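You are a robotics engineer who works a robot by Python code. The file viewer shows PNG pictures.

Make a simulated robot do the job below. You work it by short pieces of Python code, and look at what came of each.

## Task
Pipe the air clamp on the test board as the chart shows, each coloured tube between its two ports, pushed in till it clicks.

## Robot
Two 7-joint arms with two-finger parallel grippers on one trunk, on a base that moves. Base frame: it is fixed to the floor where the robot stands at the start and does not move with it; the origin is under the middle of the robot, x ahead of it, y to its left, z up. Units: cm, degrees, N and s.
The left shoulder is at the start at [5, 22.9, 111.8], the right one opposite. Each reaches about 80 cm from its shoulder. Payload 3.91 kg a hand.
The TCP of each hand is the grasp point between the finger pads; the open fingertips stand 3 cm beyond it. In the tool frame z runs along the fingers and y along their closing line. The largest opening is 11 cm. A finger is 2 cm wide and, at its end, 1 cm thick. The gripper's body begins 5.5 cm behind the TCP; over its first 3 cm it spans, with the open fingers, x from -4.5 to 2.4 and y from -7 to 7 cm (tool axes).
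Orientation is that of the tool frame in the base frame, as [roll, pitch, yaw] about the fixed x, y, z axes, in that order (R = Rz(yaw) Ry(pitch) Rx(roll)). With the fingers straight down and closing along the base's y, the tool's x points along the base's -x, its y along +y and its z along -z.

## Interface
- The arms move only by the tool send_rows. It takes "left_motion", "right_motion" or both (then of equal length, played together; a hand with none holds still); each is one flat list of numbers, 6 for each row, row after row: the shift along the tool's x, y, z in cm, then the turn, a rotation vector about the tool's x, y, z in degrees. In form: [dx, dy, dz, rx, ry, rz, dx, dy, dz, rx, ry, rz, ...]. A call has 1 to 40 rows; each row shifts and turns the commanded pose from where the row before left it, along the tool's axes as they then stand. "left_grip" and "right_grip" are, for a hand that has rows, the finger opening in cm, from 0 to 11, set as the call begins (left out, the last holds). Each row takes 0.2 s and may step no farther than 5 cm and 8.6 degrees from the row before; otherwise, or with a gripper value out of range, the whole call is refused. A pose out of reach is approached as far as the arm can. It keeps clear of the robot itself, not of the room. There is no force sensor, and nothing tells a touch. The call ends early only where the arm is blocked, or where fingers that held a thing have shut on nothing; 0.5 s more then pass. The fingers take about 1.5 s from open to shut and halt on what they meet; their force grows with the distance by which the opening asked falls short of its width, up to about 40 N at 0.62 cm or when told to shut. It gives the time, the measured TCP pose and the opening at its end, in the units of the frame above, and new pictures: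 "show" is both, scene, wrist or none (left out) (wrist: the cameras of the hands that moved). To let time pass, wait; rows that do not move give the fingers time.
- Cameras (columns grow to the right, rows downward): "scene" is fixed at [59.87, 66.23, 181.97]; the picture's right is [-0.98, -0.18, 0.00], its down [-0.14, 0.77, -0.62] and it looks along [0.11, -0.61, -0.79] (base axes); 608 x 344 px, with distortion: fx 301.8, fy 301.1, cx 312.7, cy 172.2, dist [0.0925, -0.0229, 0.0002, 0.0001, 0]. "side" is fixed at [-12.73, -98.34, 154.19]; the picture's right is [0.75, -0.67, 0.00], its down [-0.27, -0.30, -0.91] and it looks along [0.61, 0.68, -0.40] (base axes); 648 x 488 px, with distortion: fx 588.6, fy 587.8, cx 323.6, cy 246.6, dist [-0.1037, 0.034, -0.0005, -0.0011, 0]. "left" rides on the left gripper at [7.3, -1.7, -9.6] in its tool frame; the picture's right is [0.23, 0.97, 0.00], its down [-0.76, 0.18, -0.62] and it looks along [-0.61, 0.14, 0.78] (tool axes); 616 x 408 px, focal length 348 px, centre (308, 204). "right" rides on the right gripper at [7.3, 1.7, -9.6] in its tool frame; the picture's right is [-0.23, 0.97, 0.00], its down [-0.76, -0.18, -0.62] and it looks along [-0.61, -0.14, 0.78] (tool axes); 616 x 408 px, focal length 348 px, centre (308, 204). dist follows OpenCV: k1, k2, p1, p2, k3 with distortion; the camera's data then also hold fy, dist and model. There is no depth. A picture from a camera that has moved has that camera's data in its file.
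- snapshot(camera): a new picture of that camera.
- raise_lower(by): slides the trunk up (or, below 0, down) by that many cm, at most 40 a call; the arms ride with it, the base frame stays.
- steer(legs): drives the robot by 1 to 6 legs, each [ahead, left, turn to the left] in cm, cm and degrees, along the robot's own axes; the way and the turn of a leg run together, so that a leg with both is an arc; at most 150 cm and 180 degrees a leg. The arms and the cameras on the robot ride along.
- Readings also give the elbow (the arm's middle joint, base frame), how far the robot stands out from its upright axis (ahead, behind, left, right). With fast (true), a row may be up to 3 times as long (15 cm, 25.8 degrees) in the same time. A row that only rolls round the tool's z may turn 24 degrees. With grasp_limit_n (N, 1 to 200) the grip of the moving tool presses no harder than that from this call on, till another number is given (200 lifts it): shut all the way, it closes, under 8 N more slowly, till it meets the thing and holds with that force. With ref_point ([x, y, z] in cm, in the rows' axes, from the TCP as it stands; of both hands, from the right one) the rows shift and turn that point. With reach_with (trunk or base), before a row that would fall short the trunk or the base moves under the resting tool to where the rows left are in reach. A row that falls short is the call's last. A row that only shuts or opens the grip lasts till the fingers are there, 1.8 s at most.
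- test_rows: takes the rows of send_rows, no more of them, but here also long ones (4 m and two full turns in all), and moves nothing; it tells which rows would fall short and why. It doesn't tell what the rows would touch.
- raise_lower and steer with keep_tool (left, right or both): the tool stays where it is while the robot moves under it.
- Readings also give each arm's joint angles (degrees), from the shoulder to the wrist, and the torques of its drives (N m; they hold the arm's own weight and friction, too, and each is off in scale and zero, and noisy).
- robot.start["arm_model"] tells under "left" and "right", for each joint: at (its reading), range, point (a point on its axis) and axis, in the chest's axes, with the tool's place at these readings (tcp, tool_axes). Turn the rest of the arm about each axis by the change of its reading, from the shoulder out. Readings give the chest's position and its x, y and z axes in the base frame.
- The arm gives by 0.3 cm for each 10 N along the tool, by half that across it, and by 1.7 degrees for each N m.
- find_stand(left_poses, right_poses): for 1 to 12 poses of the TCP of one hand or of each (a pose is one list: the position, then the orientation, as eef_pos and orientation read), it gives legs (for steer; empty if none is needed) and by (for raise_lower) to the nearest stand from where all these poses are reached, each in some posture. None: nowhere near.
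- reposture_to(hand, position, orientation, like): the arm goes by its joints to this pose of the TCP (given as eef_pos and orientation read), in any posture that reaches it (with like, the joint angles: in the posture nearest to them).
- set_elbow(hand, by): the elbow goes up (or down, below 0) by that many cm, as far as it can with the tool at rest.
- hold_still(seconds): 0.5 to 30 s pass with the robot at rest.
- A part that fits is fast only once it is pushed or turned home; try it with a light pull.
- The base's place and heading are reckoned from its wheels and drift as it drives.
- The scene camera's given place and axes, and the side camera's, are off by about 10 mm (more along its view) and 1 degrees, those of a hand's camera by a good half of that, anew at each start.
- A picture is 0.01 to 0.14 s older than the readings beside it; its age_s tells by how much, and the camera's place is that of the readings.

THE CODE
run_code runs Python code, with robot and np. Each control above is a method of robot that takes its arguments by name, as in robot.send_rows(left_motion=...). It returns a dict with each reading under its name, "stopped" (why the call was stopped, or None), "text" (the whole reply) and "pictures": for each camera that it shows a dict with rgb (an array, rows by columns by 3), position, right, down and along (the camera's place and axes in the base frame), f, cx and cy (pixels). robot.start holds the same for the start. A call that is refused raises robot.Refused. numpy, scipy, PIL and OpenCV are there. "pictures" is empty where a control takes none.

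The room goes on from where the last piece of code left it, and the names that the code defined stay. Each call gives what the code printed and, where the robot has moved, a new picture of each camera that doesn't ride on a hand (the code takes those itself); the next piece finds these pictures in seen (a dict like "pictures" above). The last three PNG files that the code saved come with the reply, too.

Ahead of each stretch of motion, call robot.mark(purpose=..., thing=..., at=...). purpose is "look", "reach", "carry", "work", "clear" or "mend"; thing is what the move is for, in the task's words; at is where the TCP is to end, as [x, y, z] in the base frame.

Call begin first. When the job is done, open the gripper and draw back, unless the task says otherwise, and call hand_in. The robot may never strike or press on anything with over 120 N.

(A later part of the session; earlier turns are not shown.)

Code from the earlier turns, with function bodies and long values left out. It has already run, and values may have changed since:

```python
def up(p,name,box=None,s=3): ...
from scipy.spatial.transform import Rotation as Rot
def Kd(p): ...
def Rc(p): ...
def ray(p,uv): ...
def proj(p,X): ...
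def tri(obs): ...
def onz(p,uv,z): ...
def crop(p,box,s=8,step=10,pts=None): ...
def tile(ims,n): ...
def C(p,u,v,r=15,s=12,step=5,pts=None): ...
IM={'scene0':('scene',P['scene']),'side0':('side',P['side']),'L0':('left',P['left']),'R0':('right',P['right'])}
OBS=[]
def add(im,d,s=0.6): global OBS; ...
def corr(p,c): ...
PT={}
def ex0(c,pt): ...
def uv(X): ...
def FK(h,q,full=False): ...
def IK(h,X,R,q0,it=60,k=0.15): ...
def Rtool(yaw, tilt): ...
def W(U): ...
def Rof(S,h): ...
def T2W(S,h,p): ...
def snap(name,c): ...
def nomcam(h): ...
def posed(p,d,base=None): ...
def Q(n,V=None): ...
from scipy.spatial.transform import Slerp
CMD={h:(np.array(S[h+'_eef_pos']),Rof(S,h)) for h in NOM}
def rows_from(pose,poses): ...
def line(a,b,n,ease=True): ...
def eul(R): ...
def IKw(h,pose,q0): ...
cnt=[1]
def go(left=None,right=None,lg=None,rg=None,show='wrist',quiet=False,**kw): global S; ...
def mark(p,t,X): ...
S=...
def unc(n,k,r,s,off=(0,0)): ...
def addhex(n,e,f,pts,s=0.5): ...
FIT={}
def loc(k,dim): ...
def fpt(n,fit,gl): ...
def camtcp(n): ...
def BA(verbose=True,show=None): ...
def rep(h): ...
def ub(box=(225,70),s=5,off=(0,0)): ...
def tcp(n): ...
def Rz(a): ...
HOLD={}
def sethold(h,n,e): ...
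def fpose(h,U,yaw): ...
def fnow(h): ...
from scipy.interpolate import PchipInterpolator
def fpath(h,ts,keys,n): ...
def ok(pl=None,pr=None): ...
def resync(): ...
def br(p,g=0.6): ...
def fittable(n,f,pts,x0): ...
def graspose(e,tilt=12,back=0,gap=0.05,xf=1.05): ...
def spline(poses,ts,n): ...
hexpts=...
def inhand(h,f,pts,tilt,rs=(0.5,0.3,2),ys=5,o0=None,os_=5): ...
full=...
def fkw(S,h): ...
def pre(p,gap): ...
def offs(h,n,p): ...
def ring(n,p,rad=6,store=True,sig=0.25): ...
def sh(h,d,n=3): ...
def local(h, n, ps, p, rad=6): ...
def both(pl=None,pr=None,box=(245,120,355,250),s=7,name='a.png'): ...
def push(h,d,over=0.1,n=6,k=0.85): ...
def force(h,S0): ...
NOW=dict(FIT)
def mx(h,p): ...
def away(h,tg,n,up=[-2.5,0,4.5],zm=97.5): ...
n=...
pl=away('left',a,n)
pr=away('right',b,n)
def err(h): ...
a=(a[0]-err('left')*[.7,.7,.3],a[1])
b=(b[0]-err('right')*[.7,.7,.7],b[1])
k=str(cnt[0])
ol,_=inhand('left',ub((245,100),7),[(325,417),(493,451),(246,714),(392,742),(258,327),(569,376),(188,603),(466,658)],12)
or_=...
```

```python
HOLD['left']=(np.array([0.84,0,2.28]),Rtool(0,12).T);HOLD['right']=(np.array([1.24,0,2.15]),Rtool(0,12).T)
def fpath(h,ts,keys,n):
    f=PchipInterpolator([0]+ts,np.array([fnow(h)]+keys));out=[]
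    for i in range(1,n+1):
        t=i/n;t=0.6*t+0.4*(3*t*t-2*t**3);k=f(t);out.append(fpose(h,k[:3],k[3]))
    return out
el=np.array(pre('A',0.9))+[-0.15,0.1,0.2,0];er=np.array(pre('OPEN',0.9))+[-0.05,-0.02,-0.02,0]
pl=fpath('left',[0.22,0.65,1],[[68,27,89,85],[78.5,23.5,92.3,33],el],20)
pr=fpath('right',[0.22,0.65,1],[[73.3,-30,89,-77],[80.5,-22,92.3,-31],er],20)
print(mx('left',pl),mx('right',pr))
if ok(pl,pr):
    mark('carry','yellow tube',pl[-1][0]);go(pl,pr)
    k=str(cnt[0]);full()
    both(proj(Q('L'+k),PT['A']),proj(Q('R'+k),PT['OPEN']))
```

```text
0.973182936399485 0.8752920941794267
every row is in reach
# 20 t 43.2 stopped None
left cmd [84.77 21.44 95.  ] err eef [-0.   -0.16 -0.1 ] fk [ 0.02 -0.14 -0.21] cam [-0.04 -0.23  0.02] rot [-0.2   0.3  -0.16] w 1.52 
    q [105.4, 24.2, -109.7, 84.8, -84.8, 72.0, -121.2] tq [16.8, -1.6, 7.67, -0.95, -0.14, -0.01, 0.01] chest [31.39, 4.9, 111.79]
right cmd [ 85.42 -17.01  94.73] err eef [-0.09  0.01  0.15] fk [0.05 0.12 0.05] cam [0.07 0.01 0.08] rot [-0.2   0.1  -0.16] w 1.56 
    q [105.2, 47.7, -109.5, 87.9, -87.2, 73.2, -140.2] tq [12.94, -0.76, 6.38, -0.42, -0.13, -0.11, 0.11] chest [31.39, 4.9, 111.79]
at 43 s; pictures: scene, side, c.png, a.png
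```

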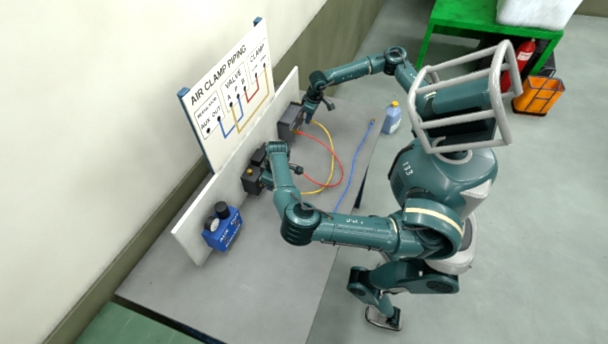

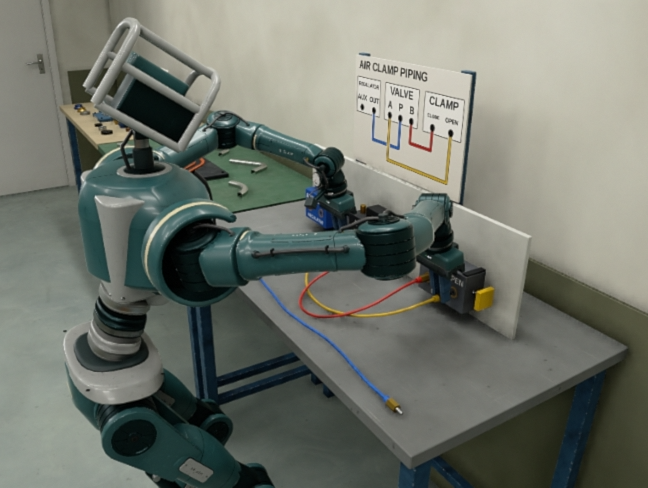

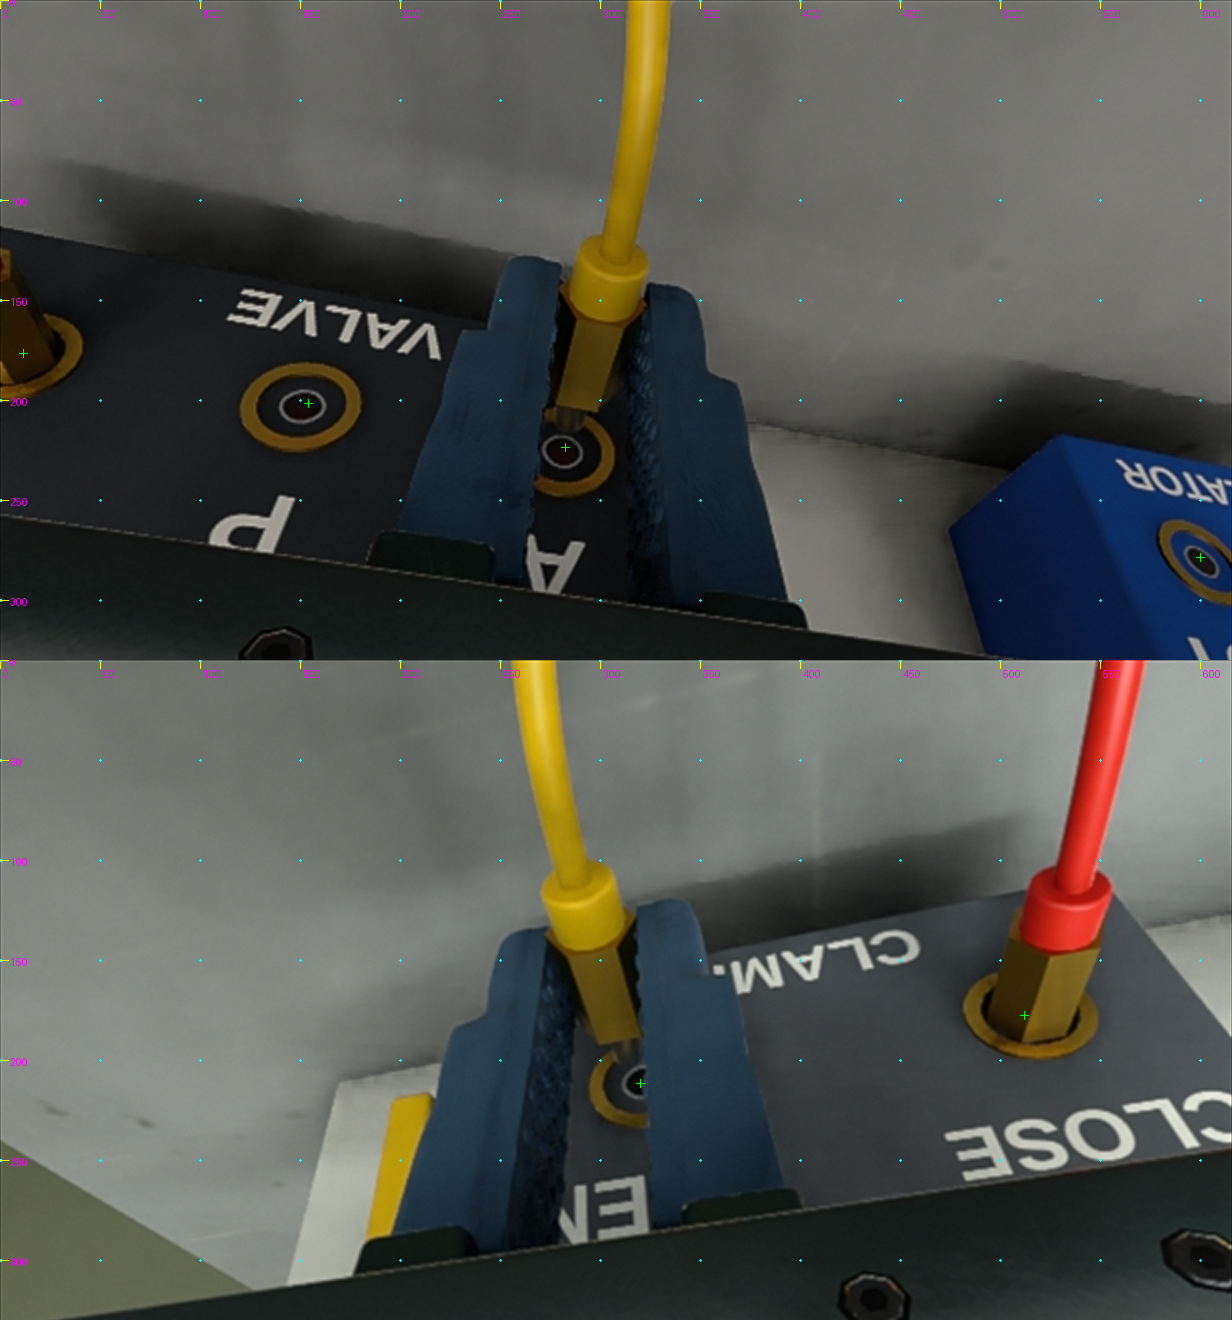

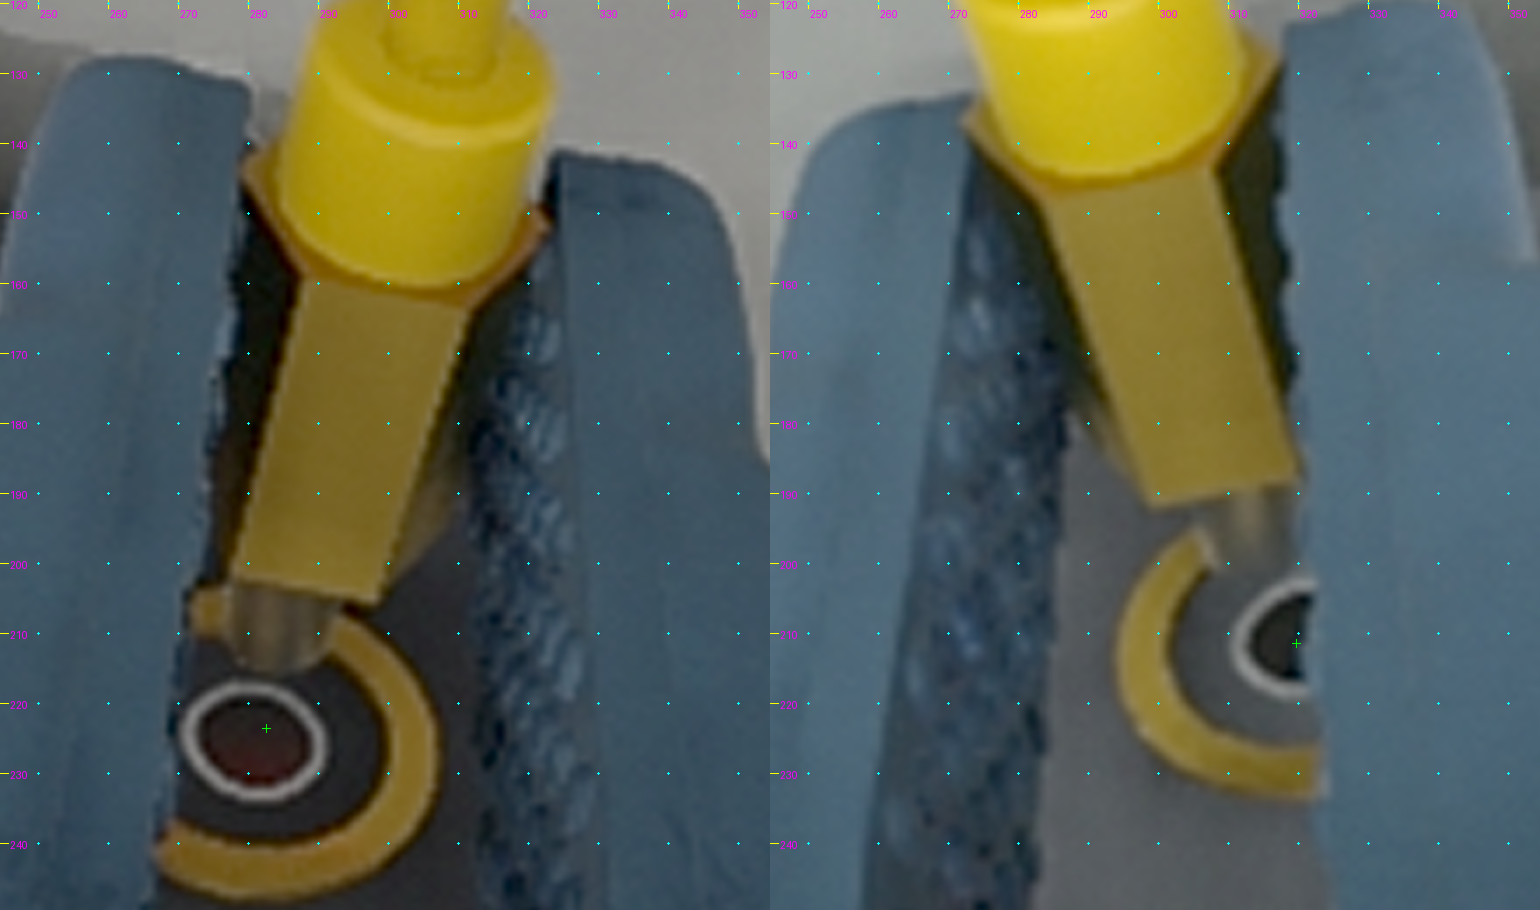

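```python
dl=local('left','L20',['A','P','OUT'],'A',4);dr=local('right','R20',['OPEN'],'OPEN',3)
S0=S
pl=push('left',dl+[0,0,0.06],over=-0.6,n=4,k=1);pr=push('right',dr+[0,0,0.03],over=-0.6,n=4,k=1)
mark('work','yellow tube into A and OPEN',pl[-1][0]+W([.5,0,0]));go(pl,pr)
def chk(pL,tL,pR,tR):
    global dl,dr
    k=str(cnt[0]);force('left',S0);force('right',S0)
    dl=local('left','L'+k,pL,tL) if pL else offs('left','L'+k,tL)
    dr=local('right','R'+k,pR,tR) if pR else offs('right','R'+k,tR)
    both(proj(Q('L'+k),PT[tL]),proj(Q('R'+k),PT[tR]),box=(245,100,355,230))
chk(['P','OUT'],'A',[],'OPEN')
```

```text
L20 A off [-1.7   1.63] score 12.9
L20 P off [-3.33  1.31] score 14.5
L20 OUT off [0.38 1.88] score 8.7
  po [ 0.07  0.05 -0.15  0.03  0.02  0.08] res [-0.1 -0.1  0.1  0.1  0.  -0. ]
left A port-tip [ 1.04  0.05 -0.06] axis deg [ 0.1 -0.1] true-cmd [ 0.01 -0.15 -0.13]
R20 OPEN off [ 1.23 -1.15] score 5.0
  po [ 0.01 -0.06  0.03 -0.01 -0.01 -0.01] res [-0.  0.]
right OPEN port-tip [ 0.86  0.08 -0.09] axis deg [-0. -0.] true-cmd [ 0.09 -0.05  0.11]
# 21 t 44.5 stopped None
left cmd [86.81 21.49 94.99] err eef [-0.22 -0.14 -0.12] fk [-0.19 -0.1   0.02] cam [-0.16 -0.18 -0.05] rot [-0.2   0.4  -0.35] w 1.52 
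    q [104.0, 22.2, -109.0, 78.6, -83.8, 72.5, -125.5] tq [17.43, -0.32, 6.24, -2.03, -0.9, -0.24, 0.18] chest [31.19, 4.94, 111.95]
right cmd [ 87.28 -16.94  94.67] err eef [-0.28  0.12  0.25] fk [-0.2   0.17  0.41] cam [-0.08 -0.07  0.25] rot [-0.2   0.2  -0.06] w 1.56 
    q [104.0, 44.8, -108.7, 82.4, -86.1, 73.4, -142.9] tq [12.56, -1.58, 6.04, -1.76, -0.81, -0.95, 0.12] chest [31.19, 4.94, 111.95]
left force [ 4.   1.4 -1.9]
right force [ 5.7 -0.3 -3.1]
L21 P off [-2.18 -0.45] score 15.4
L21 OUT off [-4.85 -5.08] score 0.7
  po [-0.06  0.12  0.12  0.39 -0.08 -0.24] res [ 0.  -0.2 -0.   0.2]
left A port-tip [-0.74 -0.08 -0.26] axis deg [-0.4 -0.4] true-cmd [-0.23 -0.05  0.08]
right OPEN port-tip [-0.82  0.02 -0.16] axis deg [-0.  -0.2] true-cmd [-0.08 -0.07  0.25]
at 45 s; pictures: scene, side, a.png
```

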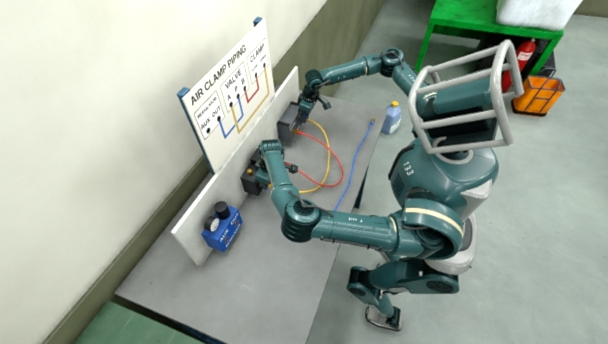

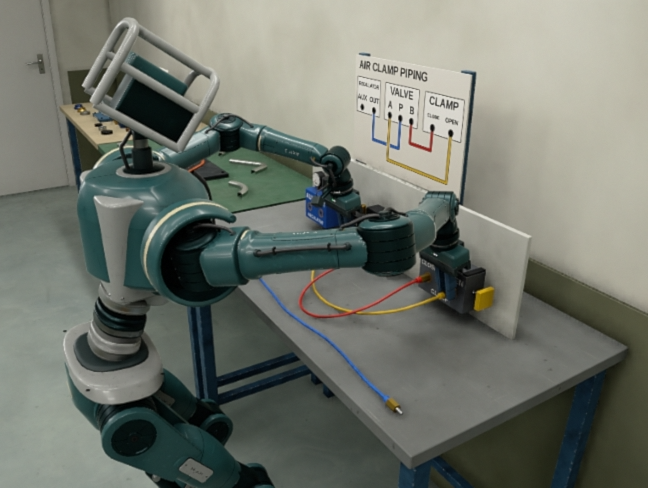

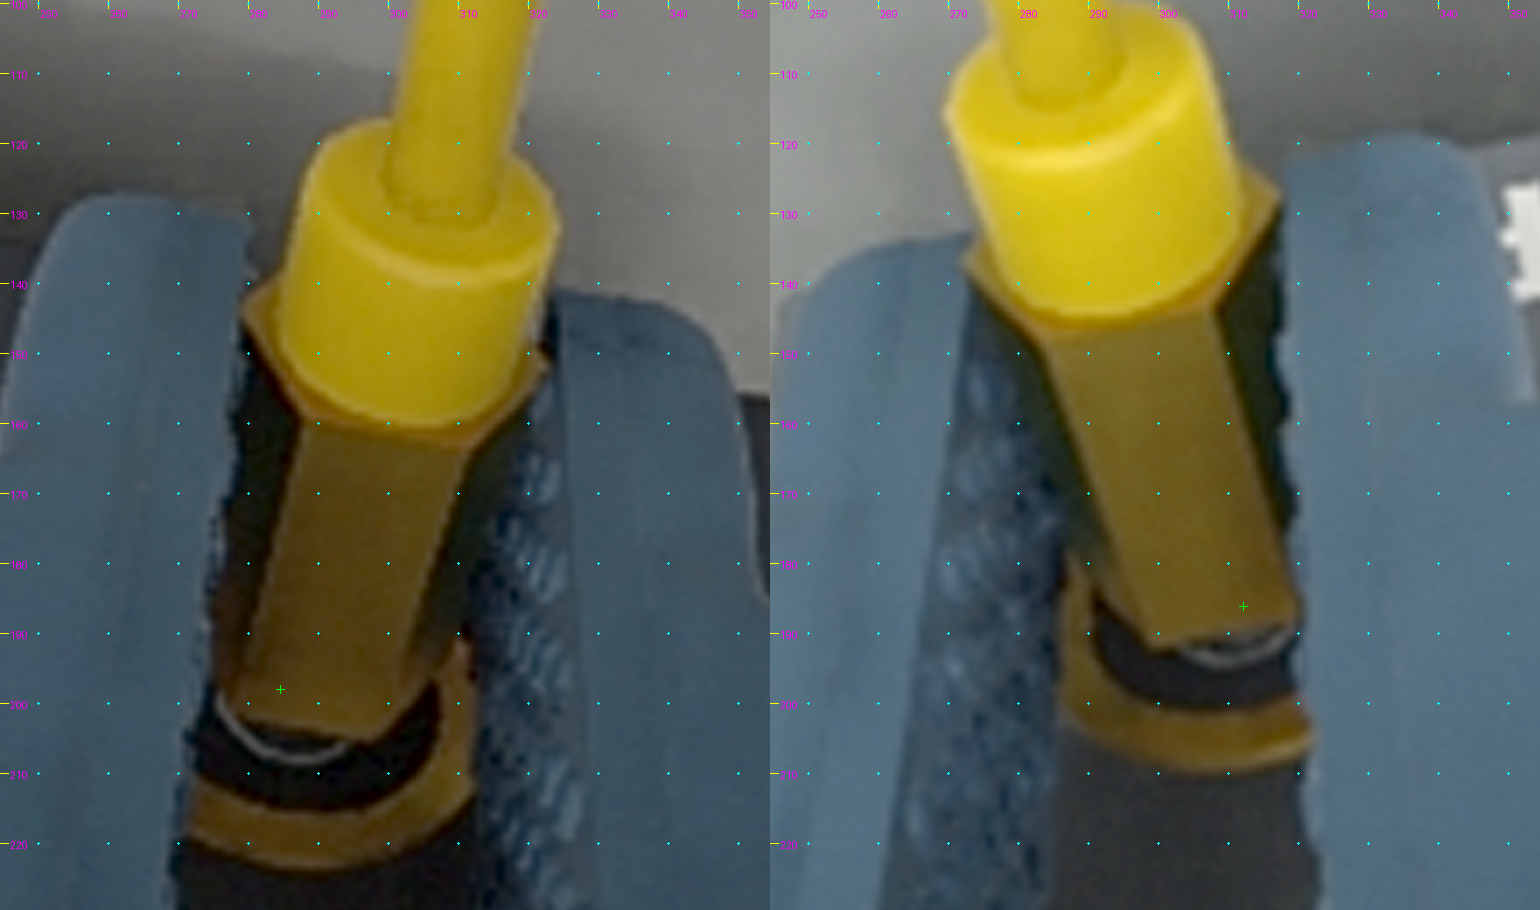

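```python
OBS=[o for o in OBS if not(o[0]=='L21' and o[1]=='OUT')]
go(sh('left',[1.65,0,-0.02],5),sh('right',[1.6,-0.03,-0.04],5))
chk(['P'],'A',[],'OPEN');full()
```

```text
# 22 t 45.8 stopped None
left cmd [88.46 21.49 94.97] err eef [-1.21 -0.08 -0.1 ] fk [-1.26 -0.09  0.03] cam [-1.16 -0.15  0.05] rot [ 0.1   1.5  -0.29] w 1.52 
    q [102.9, 20.4, -108.5, 74.0, -82.4, 73.8, -128.5] tq [21.67, 0.81, 8.12, -7.22, -3.72, -3.19, 0.0] chest [30.77, 5.06, 111.93]
right cmd [ 88.88 -16.97  94.63] err eef [-1.2   0.15  0.36] fk [-1.27  0.18  0.48] cam [-1.11  0.01  0.21] rot [-0.3   1.3  -0.07] w 1.56 
    q [103.1, 42.7, -108.3, 78.3, -84.9, 74.5, -145.0] tq [15.82, -2.91, 8.16, -5.13, -2.24, -3.67, 0.06] chest [30.77, 5.06, 111.93]
left force [23.3 -0.9 -0.7]
right force [20.4  0.8 -2.7]
L22 P off [-1.58 -1.19] score 15.7
  po [ 0.05  0.05  0.01  0.01 -0.01  0.01] res [0. 0.]
left A port-tip [-1.45 -0.05 -0.16] axis deg [-0.2 -1.4] true-cmd [-1.13 -0.09  0.06]
right OPEN port-tip [-1.35 -0.03 -0.01] axis deg [ 0.1 -1.3] true-cmd [-1.11  0.01  0.21]
at 46 s; pictures: scene, side, a.png, c.png
```

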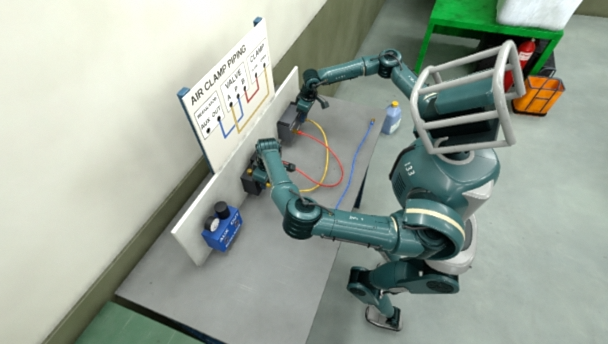

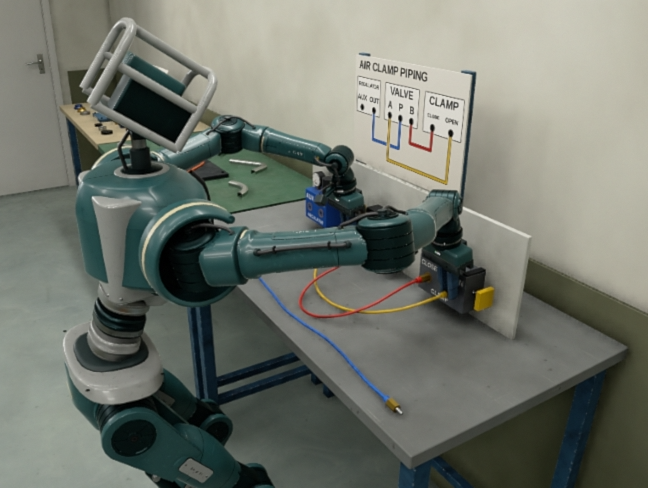

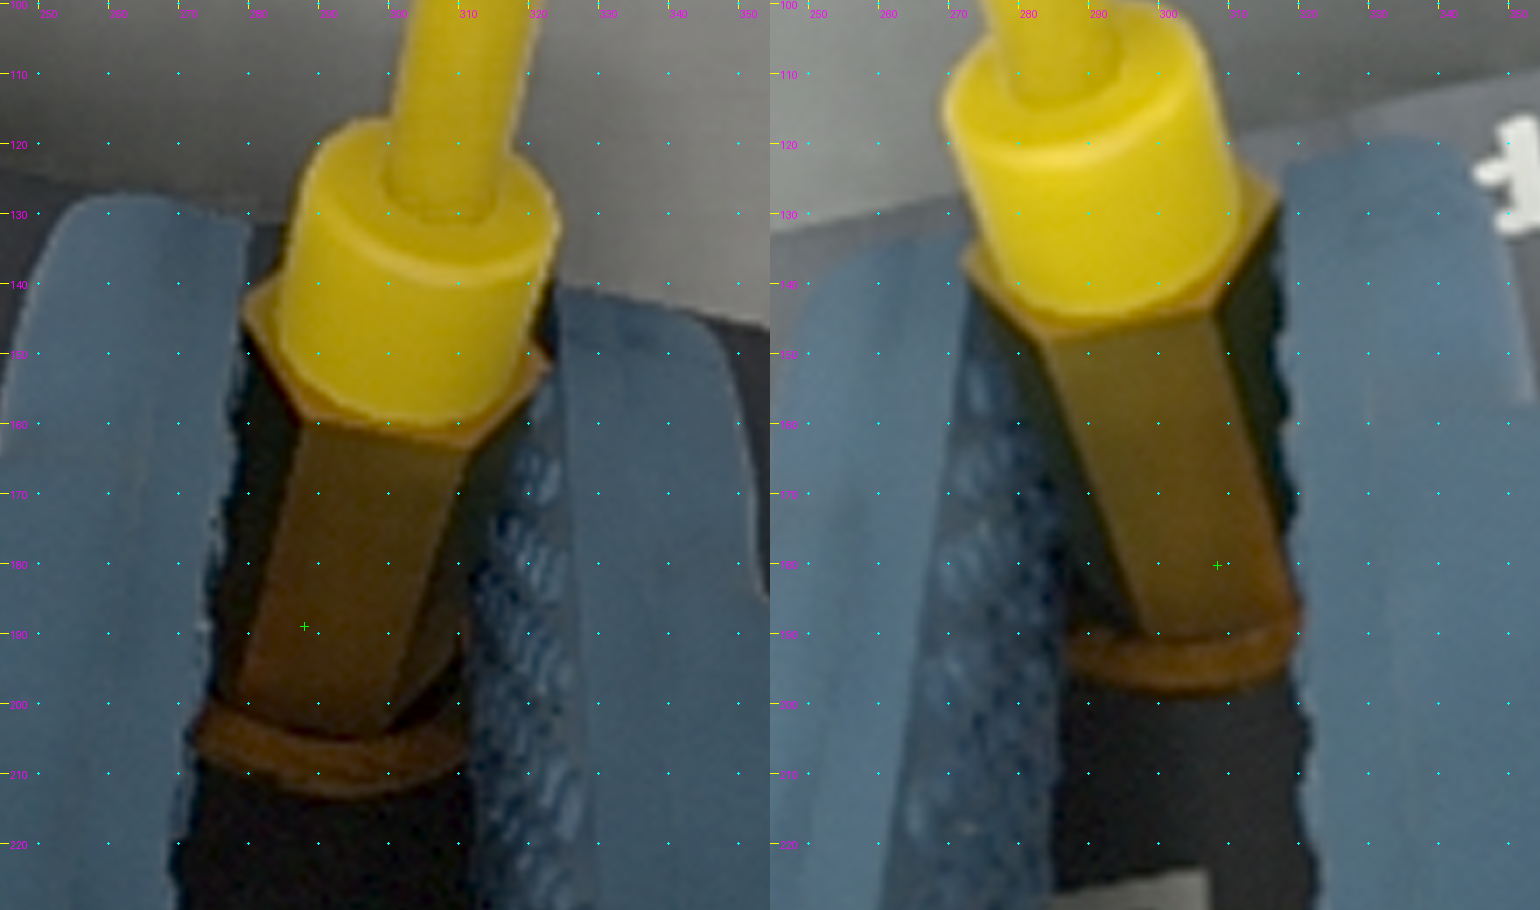

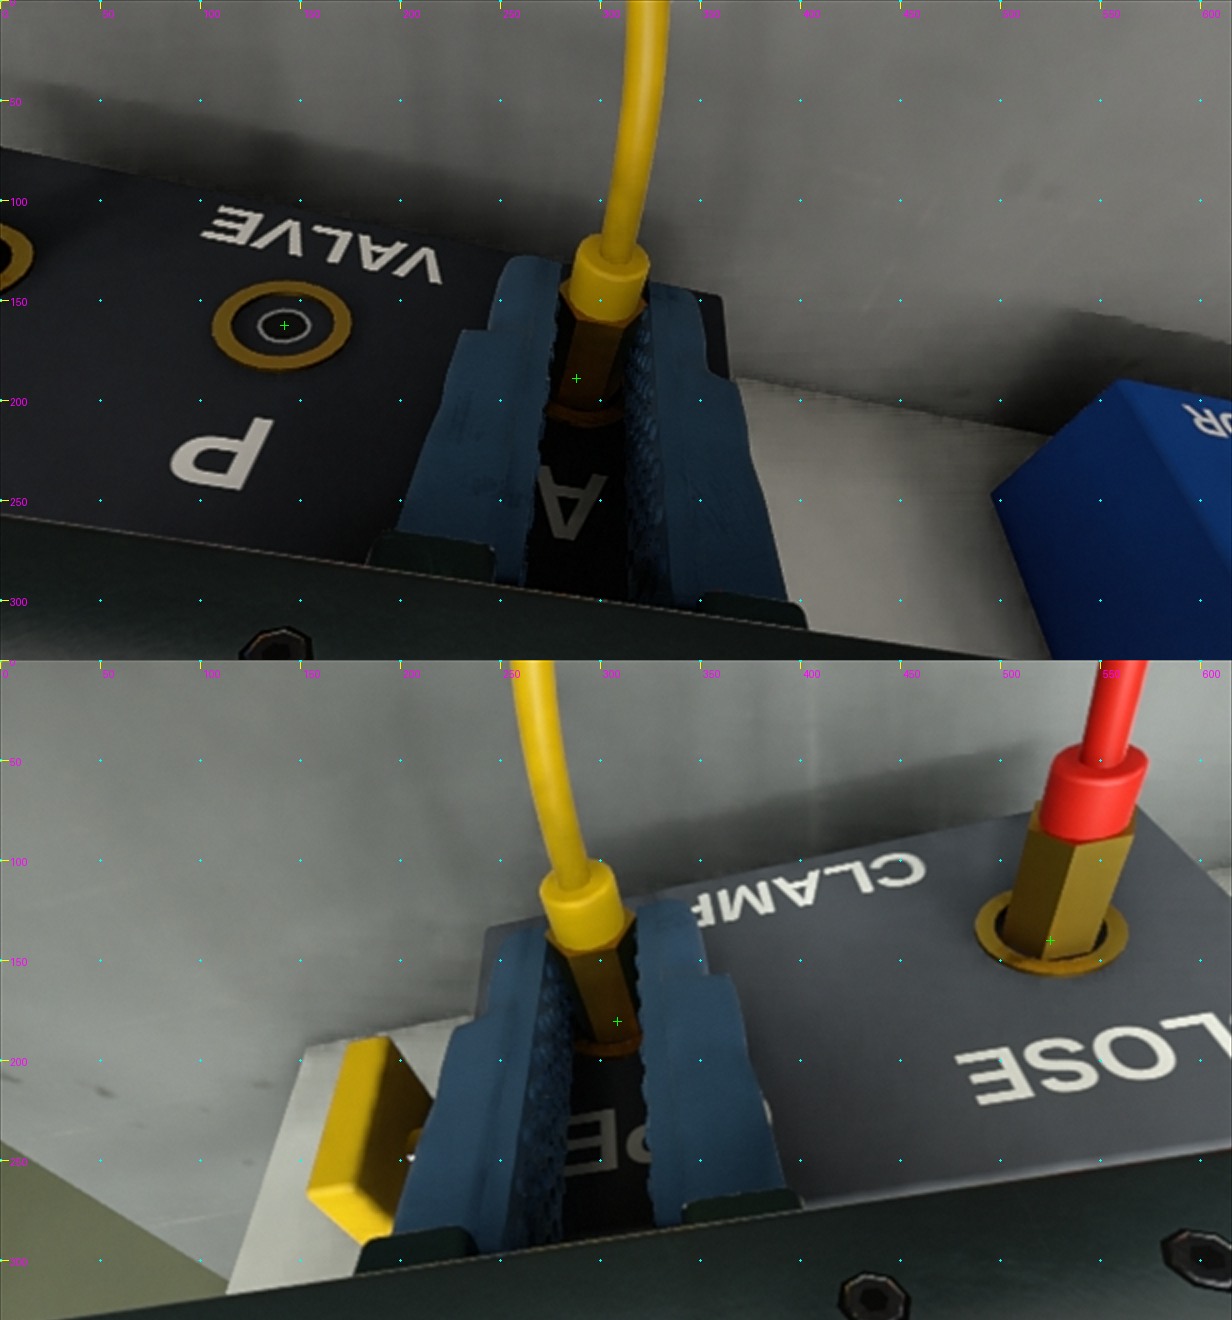

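```python
pl=sh('left',[-1.72,0,0.02],4);pr=sh('right',[-1.72,0.03,0.06],4)
mark('work','yellow tube, light pull to check',pl[-1][0]);go(pl,pr)
chk(['P'],'A',[],'OPEN')
snap('sd','side');snap('sc','scene')
tile([crop(IM['sd'][1],(240,240,420,425),4,20,proj(Q('sd'),[PT['bRc'],PT['bRt']])),crop(IM['sc'][1],(270,105,390,225),6,20,proj(Q('sc'),[PT['bRc'],PT['bRt']]))],2).save('b.png')
```

```text
# 23 t 47.0 stopped None
left cmd [86.74 21.49 94.99] err eef [ 0.53 -0.2  -0.2 ] fk [ 0.43 -0.06 -0.07] cam [ 0.57 -0.21 -0.08] rot [-0.39 -0.5  -0.2 ] w 1.52 
    q [103.9, 22.4, -108.7, 78.7, -84.8, 71.9, -125.2] tq [16.0, -1.25, 5.57, 1.03, 1.22, 1.92, 0.1] chest [31.45, 4.9, 111.91]
right cmd [ 87.16 -16.94  94.69] err eef [0.41 0.14 0.2 ] fk [0.39 0.19 0.3 ] cam [0.58 0.02 0.17] rot [-0.1  -0.7   0.06] w 1.56 
    q [103.8, 45.0, -108.2, 82.5, -86.8, 72.9, -142.8] tq [10.87, 0.34, 4.22, 0.98, 0.69, 1.41, 0.09] chest [31.45, 4.9, 111.91]
left force [-10.9   3.8   0.9]
right force [-8.  -1.1 -1.6]
L23 P off [-3.14  0.4 ] score 15.9
  po [ 0.02  0.09 -0.05  0.02  0.01  0.02] res [ 0. -0.]
left A port-tip [-1.51 -0.03 -0.11] axis deg [-0.1  0.5] true-cmd [ 0.57 -0.1  -0.13]
right OPEN port-tip [-1.4  -0.09 -0.14] axis deg [0.1 0.6] true-cmd [0.58 0.02 0.17]
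at 47 s; pictures: scene, side, a.png, b.png
```

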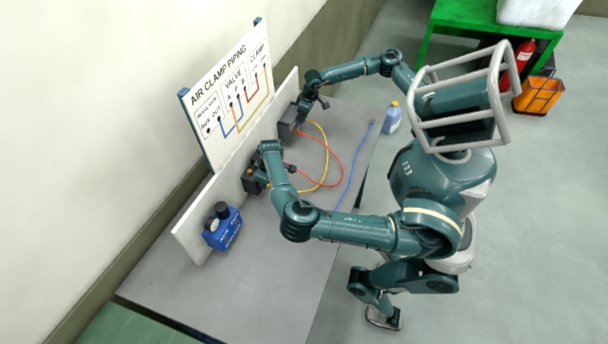

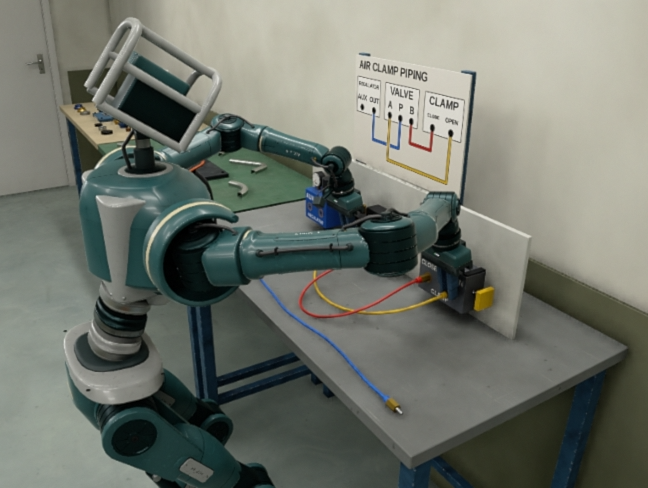

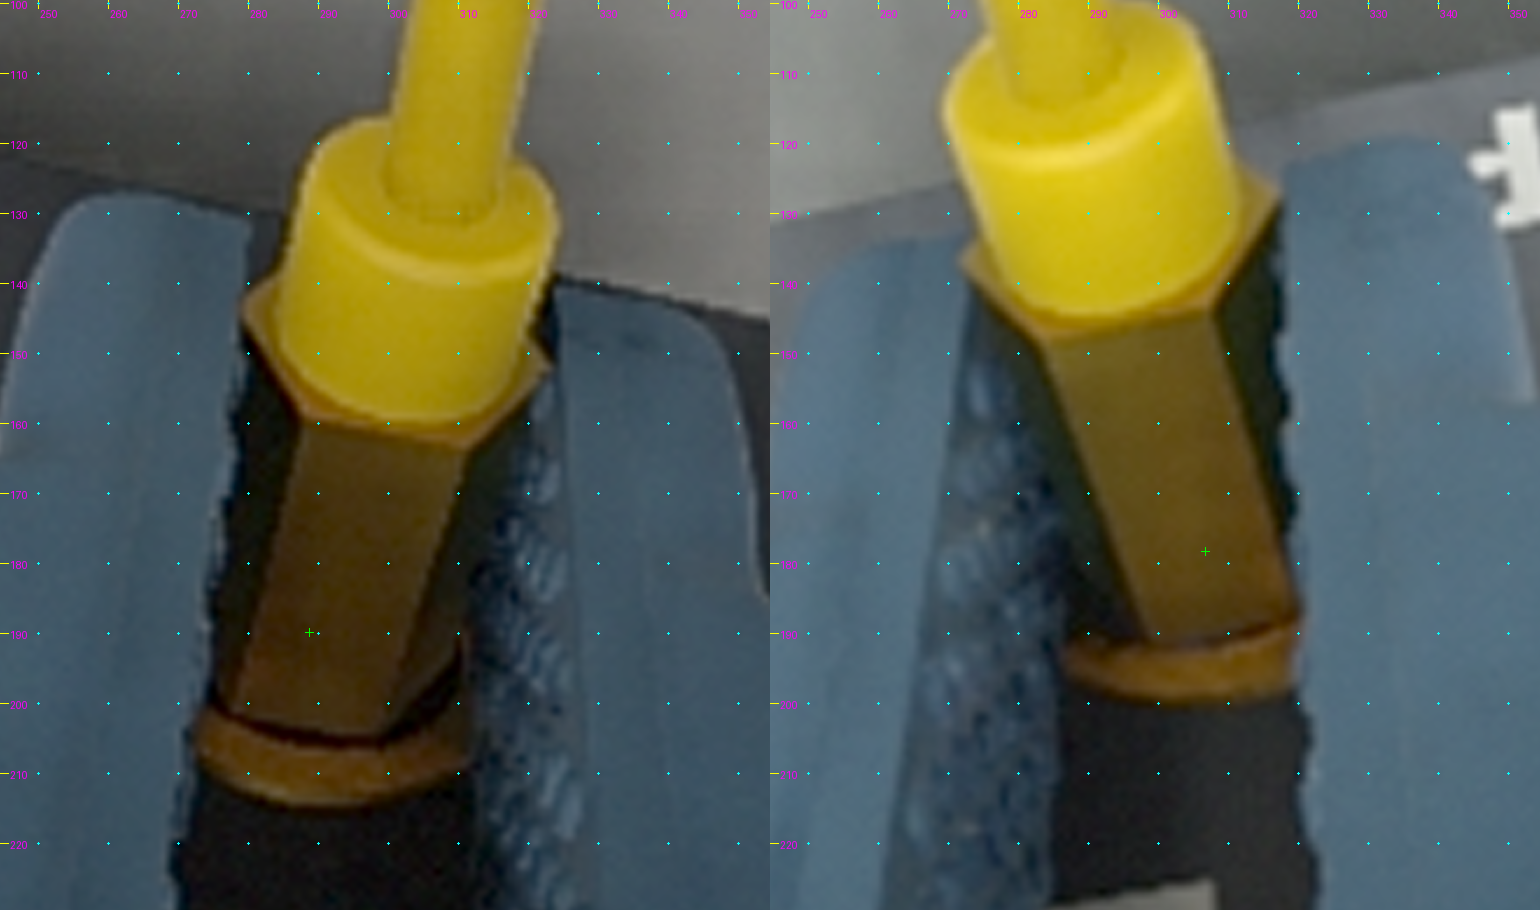

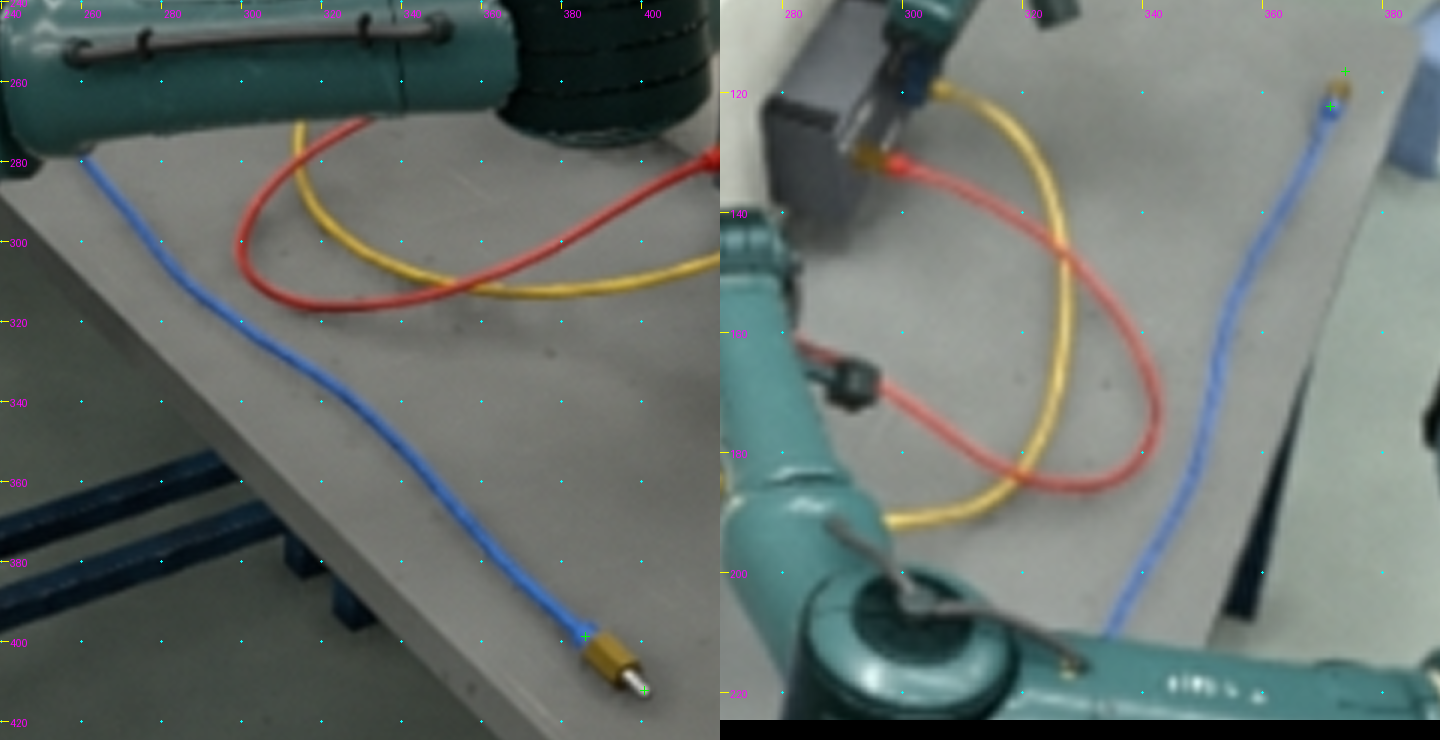

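```python
TL,TR=16,13
a=graspose('bL',TL,3.5,xf=1.0);b=graspose('bR',TR,3.5,xf=1.0)
n=14
while max(mx('left',away('left',a,n)),mx('right',away('right',b,n)))>0.98:n+=1
pl=away('left',a,n);pr=away('right',b,n);print(n)
if ok(pl,pr):
    mark('clear','yellow tube',CMD['left'][0]);go([CMD['left']],[CMD['right']],3.4,3.4,show=None)
    mark('reach','blue tube, both fittings',a[0]);go(pl,pr)
    k=str(cnt[0]);both(hexpts('L'+k,'bL'),hexpts('R'+k,'bR'),box=(245,65,355,185))
```

```text
15
every row is in reach
# 24 t 47.8 stopped None
left cmd [86.74 21.49 94.99] err eef [-0.11  0.13 -0.21] fk [-0.12  0.05 -0.13] cam  rot [-0.    0.1   0.29] w 3.45 
    q [104.0, 22.5, -108.9, 79.1, -84.4, 72.5, -124.7] tq [17.1, -1.91, 7.09, -1.21, -0.08, 0.17, 0.09] chest [31.25, 4.93, 111.87]
right cmd [ 87.16 -16.94  94.69] err eef [ 0.16 -0.03  0.1 ] fk [0.   0.08 0.21] cam  rot [-0.1  -0.1  -0.03] w 3.44 
    q [103.8, 45.1, -108.4, 82.7, -86.7, 73.2, -142.7] tq [12.96, -1.57, 6.15, -1.11, 0.03, -0.03, 0.07] chest [31.25, 4.93, 111.87]
# 25 t 51.3 stopped None
left cmd [61.51 25.33 91.57] err eef [ 0.15 -0.06 -0.21] fk [ 0.14 -0.11 -0.06] cam [ 0.15 -0.16 -0.15] rot [-0.2   0.19  0.09] w 3.45 
    q [116.1, 28.1, -121.0, 128.1, -80.9, 78.2, 1.7] tq [13.37, -1.95, 5.64, -0.58, 0.03, 0.47, 0.18] chest [31.32, 4.84, 111.98]
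right cmd [ 60.46 -32.43  91.6 ] err eef [-0.05  0.14  0.21] fk [-0.03  0.07  0.25] cam [ 0.02 -0.02  0.21] rot [0.   0.1  0.01] w 3.44 
    q [114.8, 95.5, -117.0, 128.8, -103.9, 97.1, -55.8] tq [4.09, -4.57, 5.39, 0.82, -0.1, 0.17, 0.06] chest [31.32, 4.84, 111.98]
at 51 s; pictures: scene, side, a.png
```

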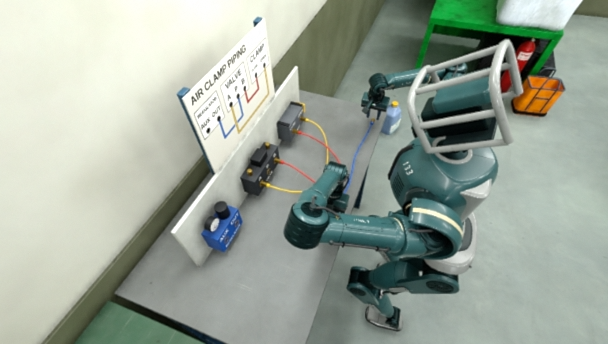

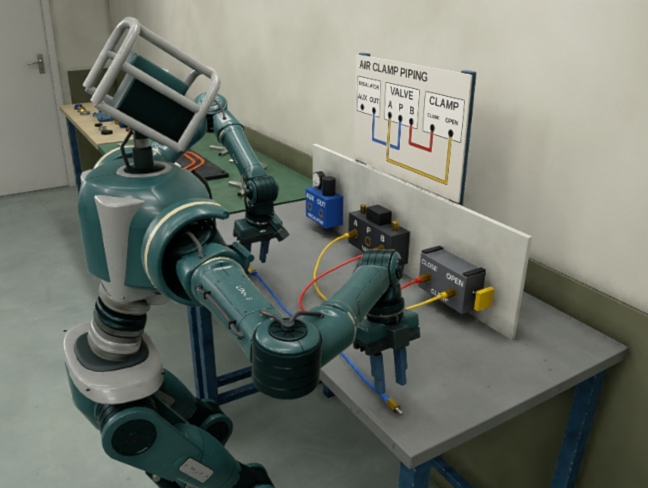

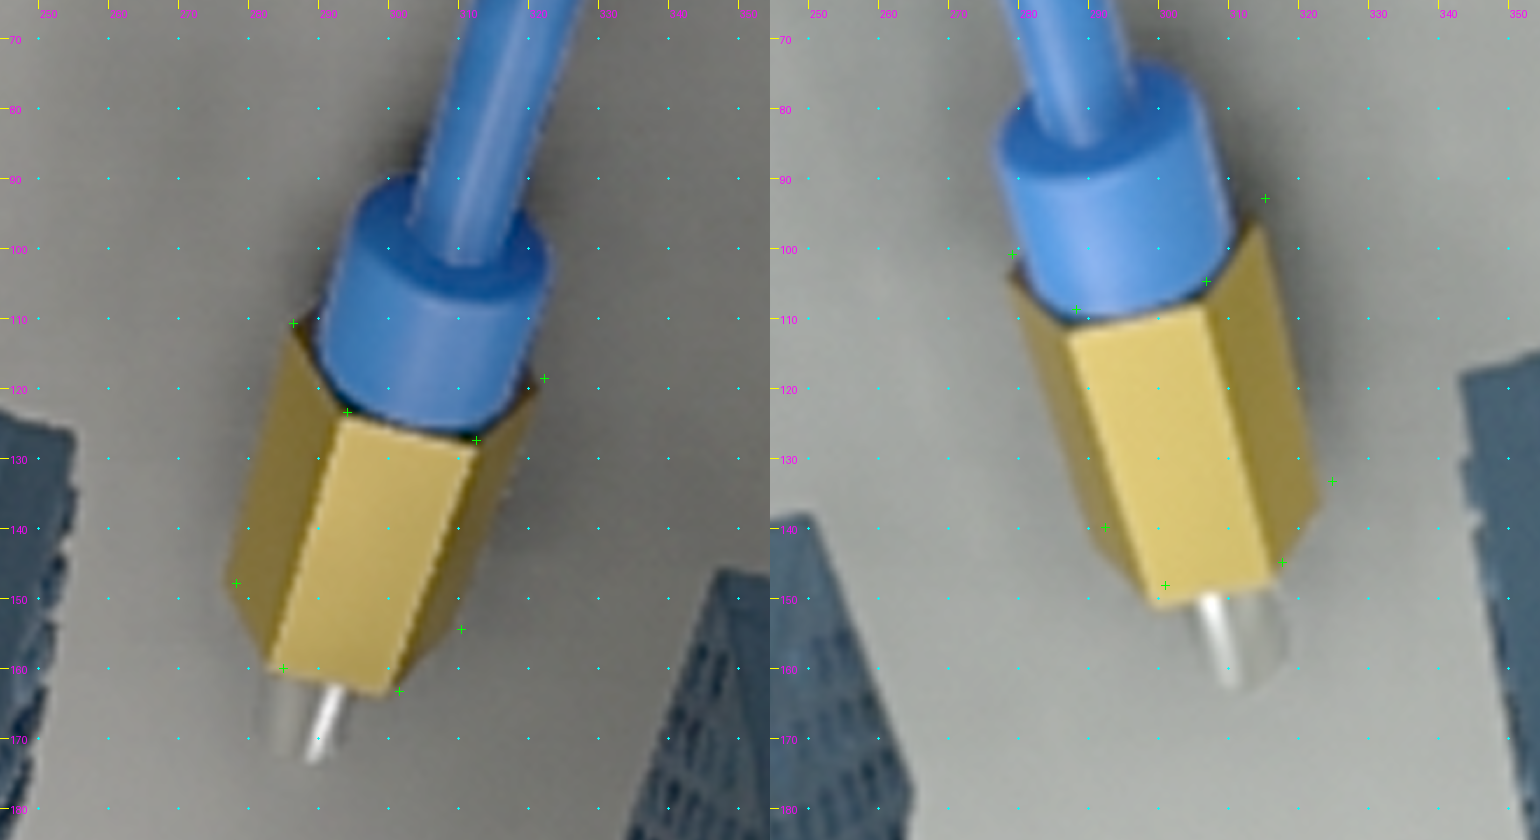

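```python
ZF=85.76
NOW['bL']=fittable('L25',ub((245,65),7),[(340,416),(478,446),(267,669),(388,698),(290,324),(540,384),(222,586),(452,636)],NOW['bL'])
NOW['bR']=fittable('R25',ub((245,65),7,(770,0)),[(1068,333),(1203,303),(1151,610),(1273,584),(1005,277),(1258,217),(1089,546),(1325,502)],NOW['bR'])
ZF=85.72
a=graspose('bL',TL,xf=1.0);b=graspose('bR',TR,xf=0.98)
a=(a[0]-err('left')*[.7,.7,.3],a[1]);b=(b[0]-err('right')*[.7,.7,.6],b[1])
mark('reach','blue tube, both fittings',a[0]);go(line(CMD['left'],a,5),line(CMD['right'],b,5),3,3)
k=str(cnt[0]);both(hexpts('L'+k,'bL'),hexpts('R'+k,'bR'),box=(245,100,355,230))
```

```text
L25 [61.53 26.03 85.86] 89.3 rms 0.31
R25 [ 60.39 -32.92  85.88] -91.4 rms 0.37
# 26 t 52.8 stopped None
left cmd [61.43 26.28 88.24] err eef [-0.13 -0.06 -0.12] fk [-0.22 -0.1  -0.07] cam [-0.1  -0.1   0.03] rot [-0.1   0.1  -0.06] w 3.05 
    q [113.2, 27.9, -125.5, 129.0, -87.0, 74.7, 2.5] tq [13.06, -1.51, 5.16, 0.02, -0.06, 0.18, 0.06] chest [31.24, 4.86, 111.89]
right cmd [ 60.4  -33.27  88.06] err eef [ 0.13 -0.03  0.15] fk [ 0.05 -0.03  0.24] cam [ 0.15 -0.06  0.06] rot [ 0.1   0.09 -0.03] w 3.04 
    q [110.5, 95.5, -120.1, 126.6, -108.1, 90.8, -55.5] tq [4.03, -2.76, 5.79, 1.41, -0.16, 0.24, 0.05] chest [31.24, 4.86, 111.89]
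at 53 s; pictures: scene, side, a.png
```

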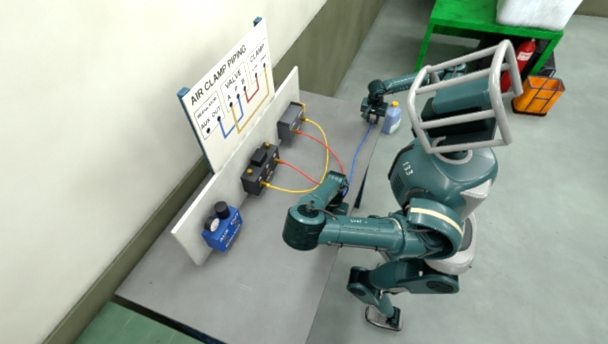

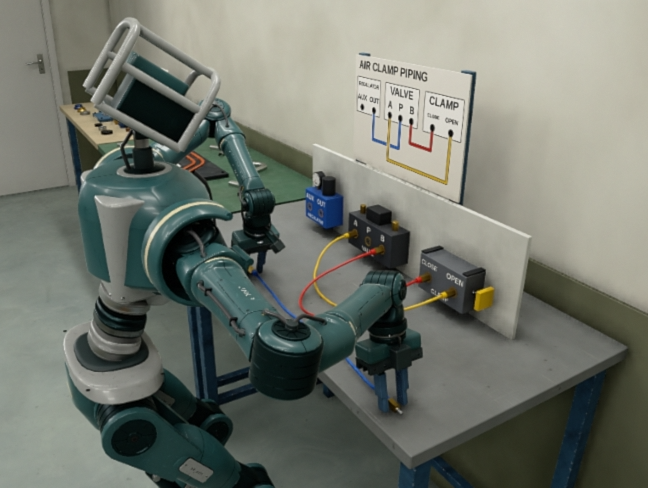

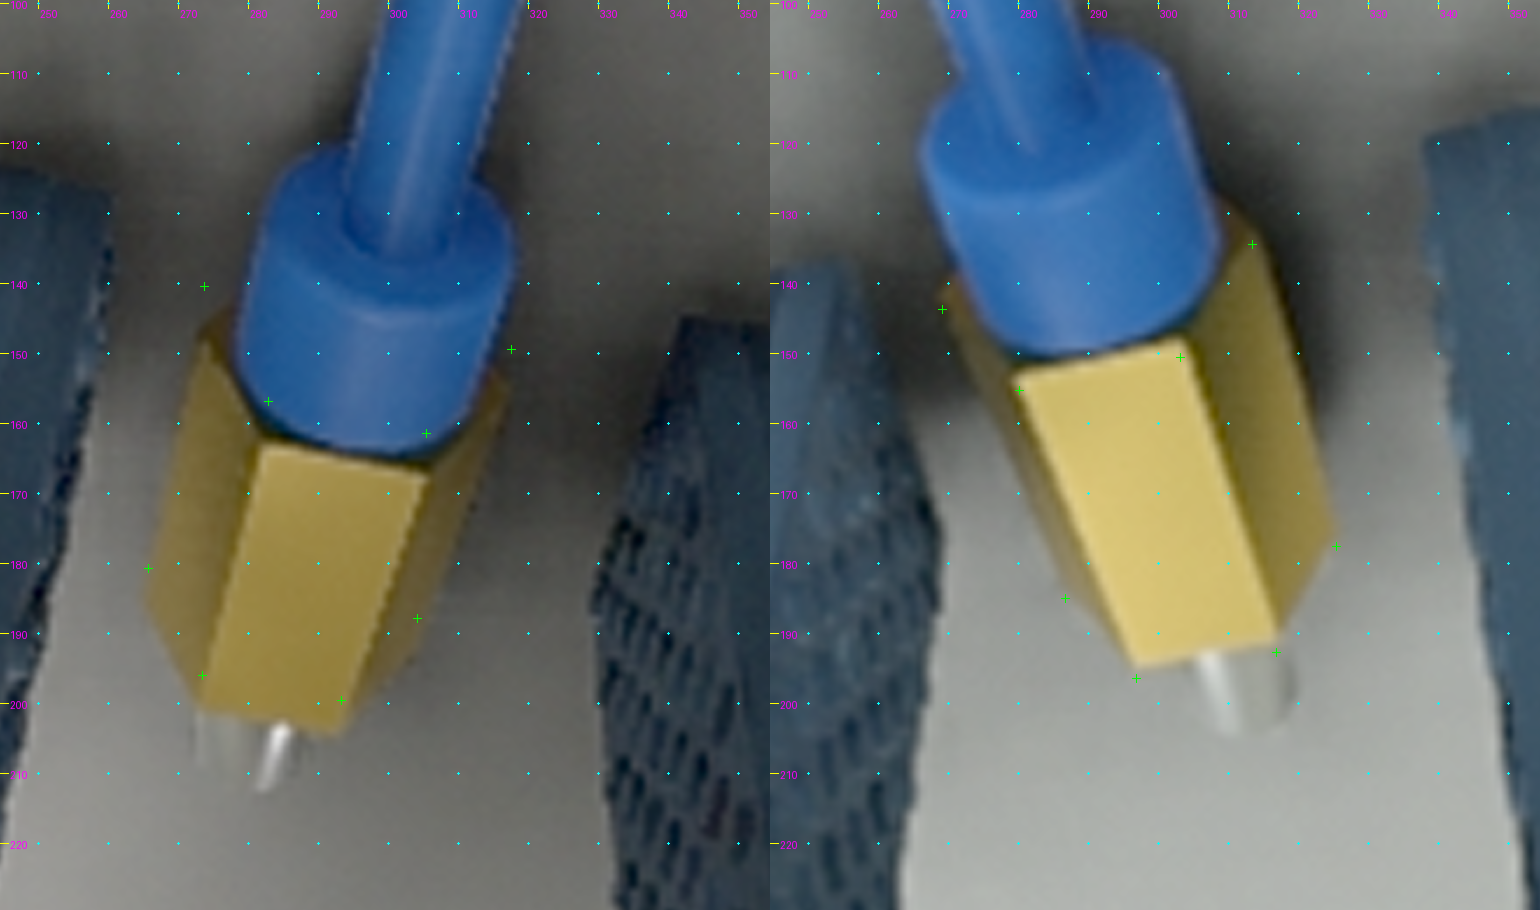

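```python
ol,_=inhand('left',ub((245,100),7),[(262,443),(429,474),(197,708),(339,737),(197,333),(510,386),(142,604),(414,655)],TL)
or_,_=inhand('right',ub((245,100),7,(770,0)),[(1011,374),(1184,337),(1135,668),(1279,641),(936,291),(1256,224),(1062,590),(1340,533)],TR)
if ol[2]<2.36 and or_[2]<2.33:
    pl=[(CMD['left'][0]+CMD['left'][1]@[0,ol[1]*0.8,0],CMD['left'][1])]*4;pr=[(CMD['right'][0]+CMD['right'][1]@[0,or_[1]*0.8,0],CMD['right'][1])]*4
    go(pl,pr,0,0);both(box=(245,100,355,230))
```

```text
left in hand [ 0.74 -0.2   2.19 -0.7   0.17 -0.16] sd [0.03 0.01 0.05 0.27 0.2  0.16] rms 0.37
right in hand [ 1.18 -0.1   2.01 -0.2   0.22  0.18] sd [0.02 0.01 0.04 0.28 0.2  0.15] rms 0.26
# 27 t 53.7 stopped None
left cmd [61.6  26.28 88.24] err eef [ 0.04 -0.07 -0.16] fk [-0.12 -0.05 -0.04] cam [-0.06 -0.11 -0.2 ] rot [-0.1   0.   -0.08] w 1.51 
    q [113.2, 28.0, -125.5, 128.6, -87.0, 74.8, 2.1] tq [11.67, -1.62, 4.7, 0.48, 0.03, 0.24, 0.07] chest [31.24, 4.86, 111.89]
right cmd [ 60.32 -33.27  88.06] err eef [ 0.06 -0.03  0.19] fk [-0.03 -0.01  0.28] cam [-0.04 -0.09  0.18] rot [ 0.1   0.09 -0.03] w 1.53 
    q [110.4, 95.8, -119.9, 126.9, -108.1, 91.0, -55.4] tq [4.3, -3.97, 5.4, 0.94, -0.15, 0.16, 0.09] chest [31.24, 4.86, 111.89]
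at 54 s; pictures: scene, side, a.png
```

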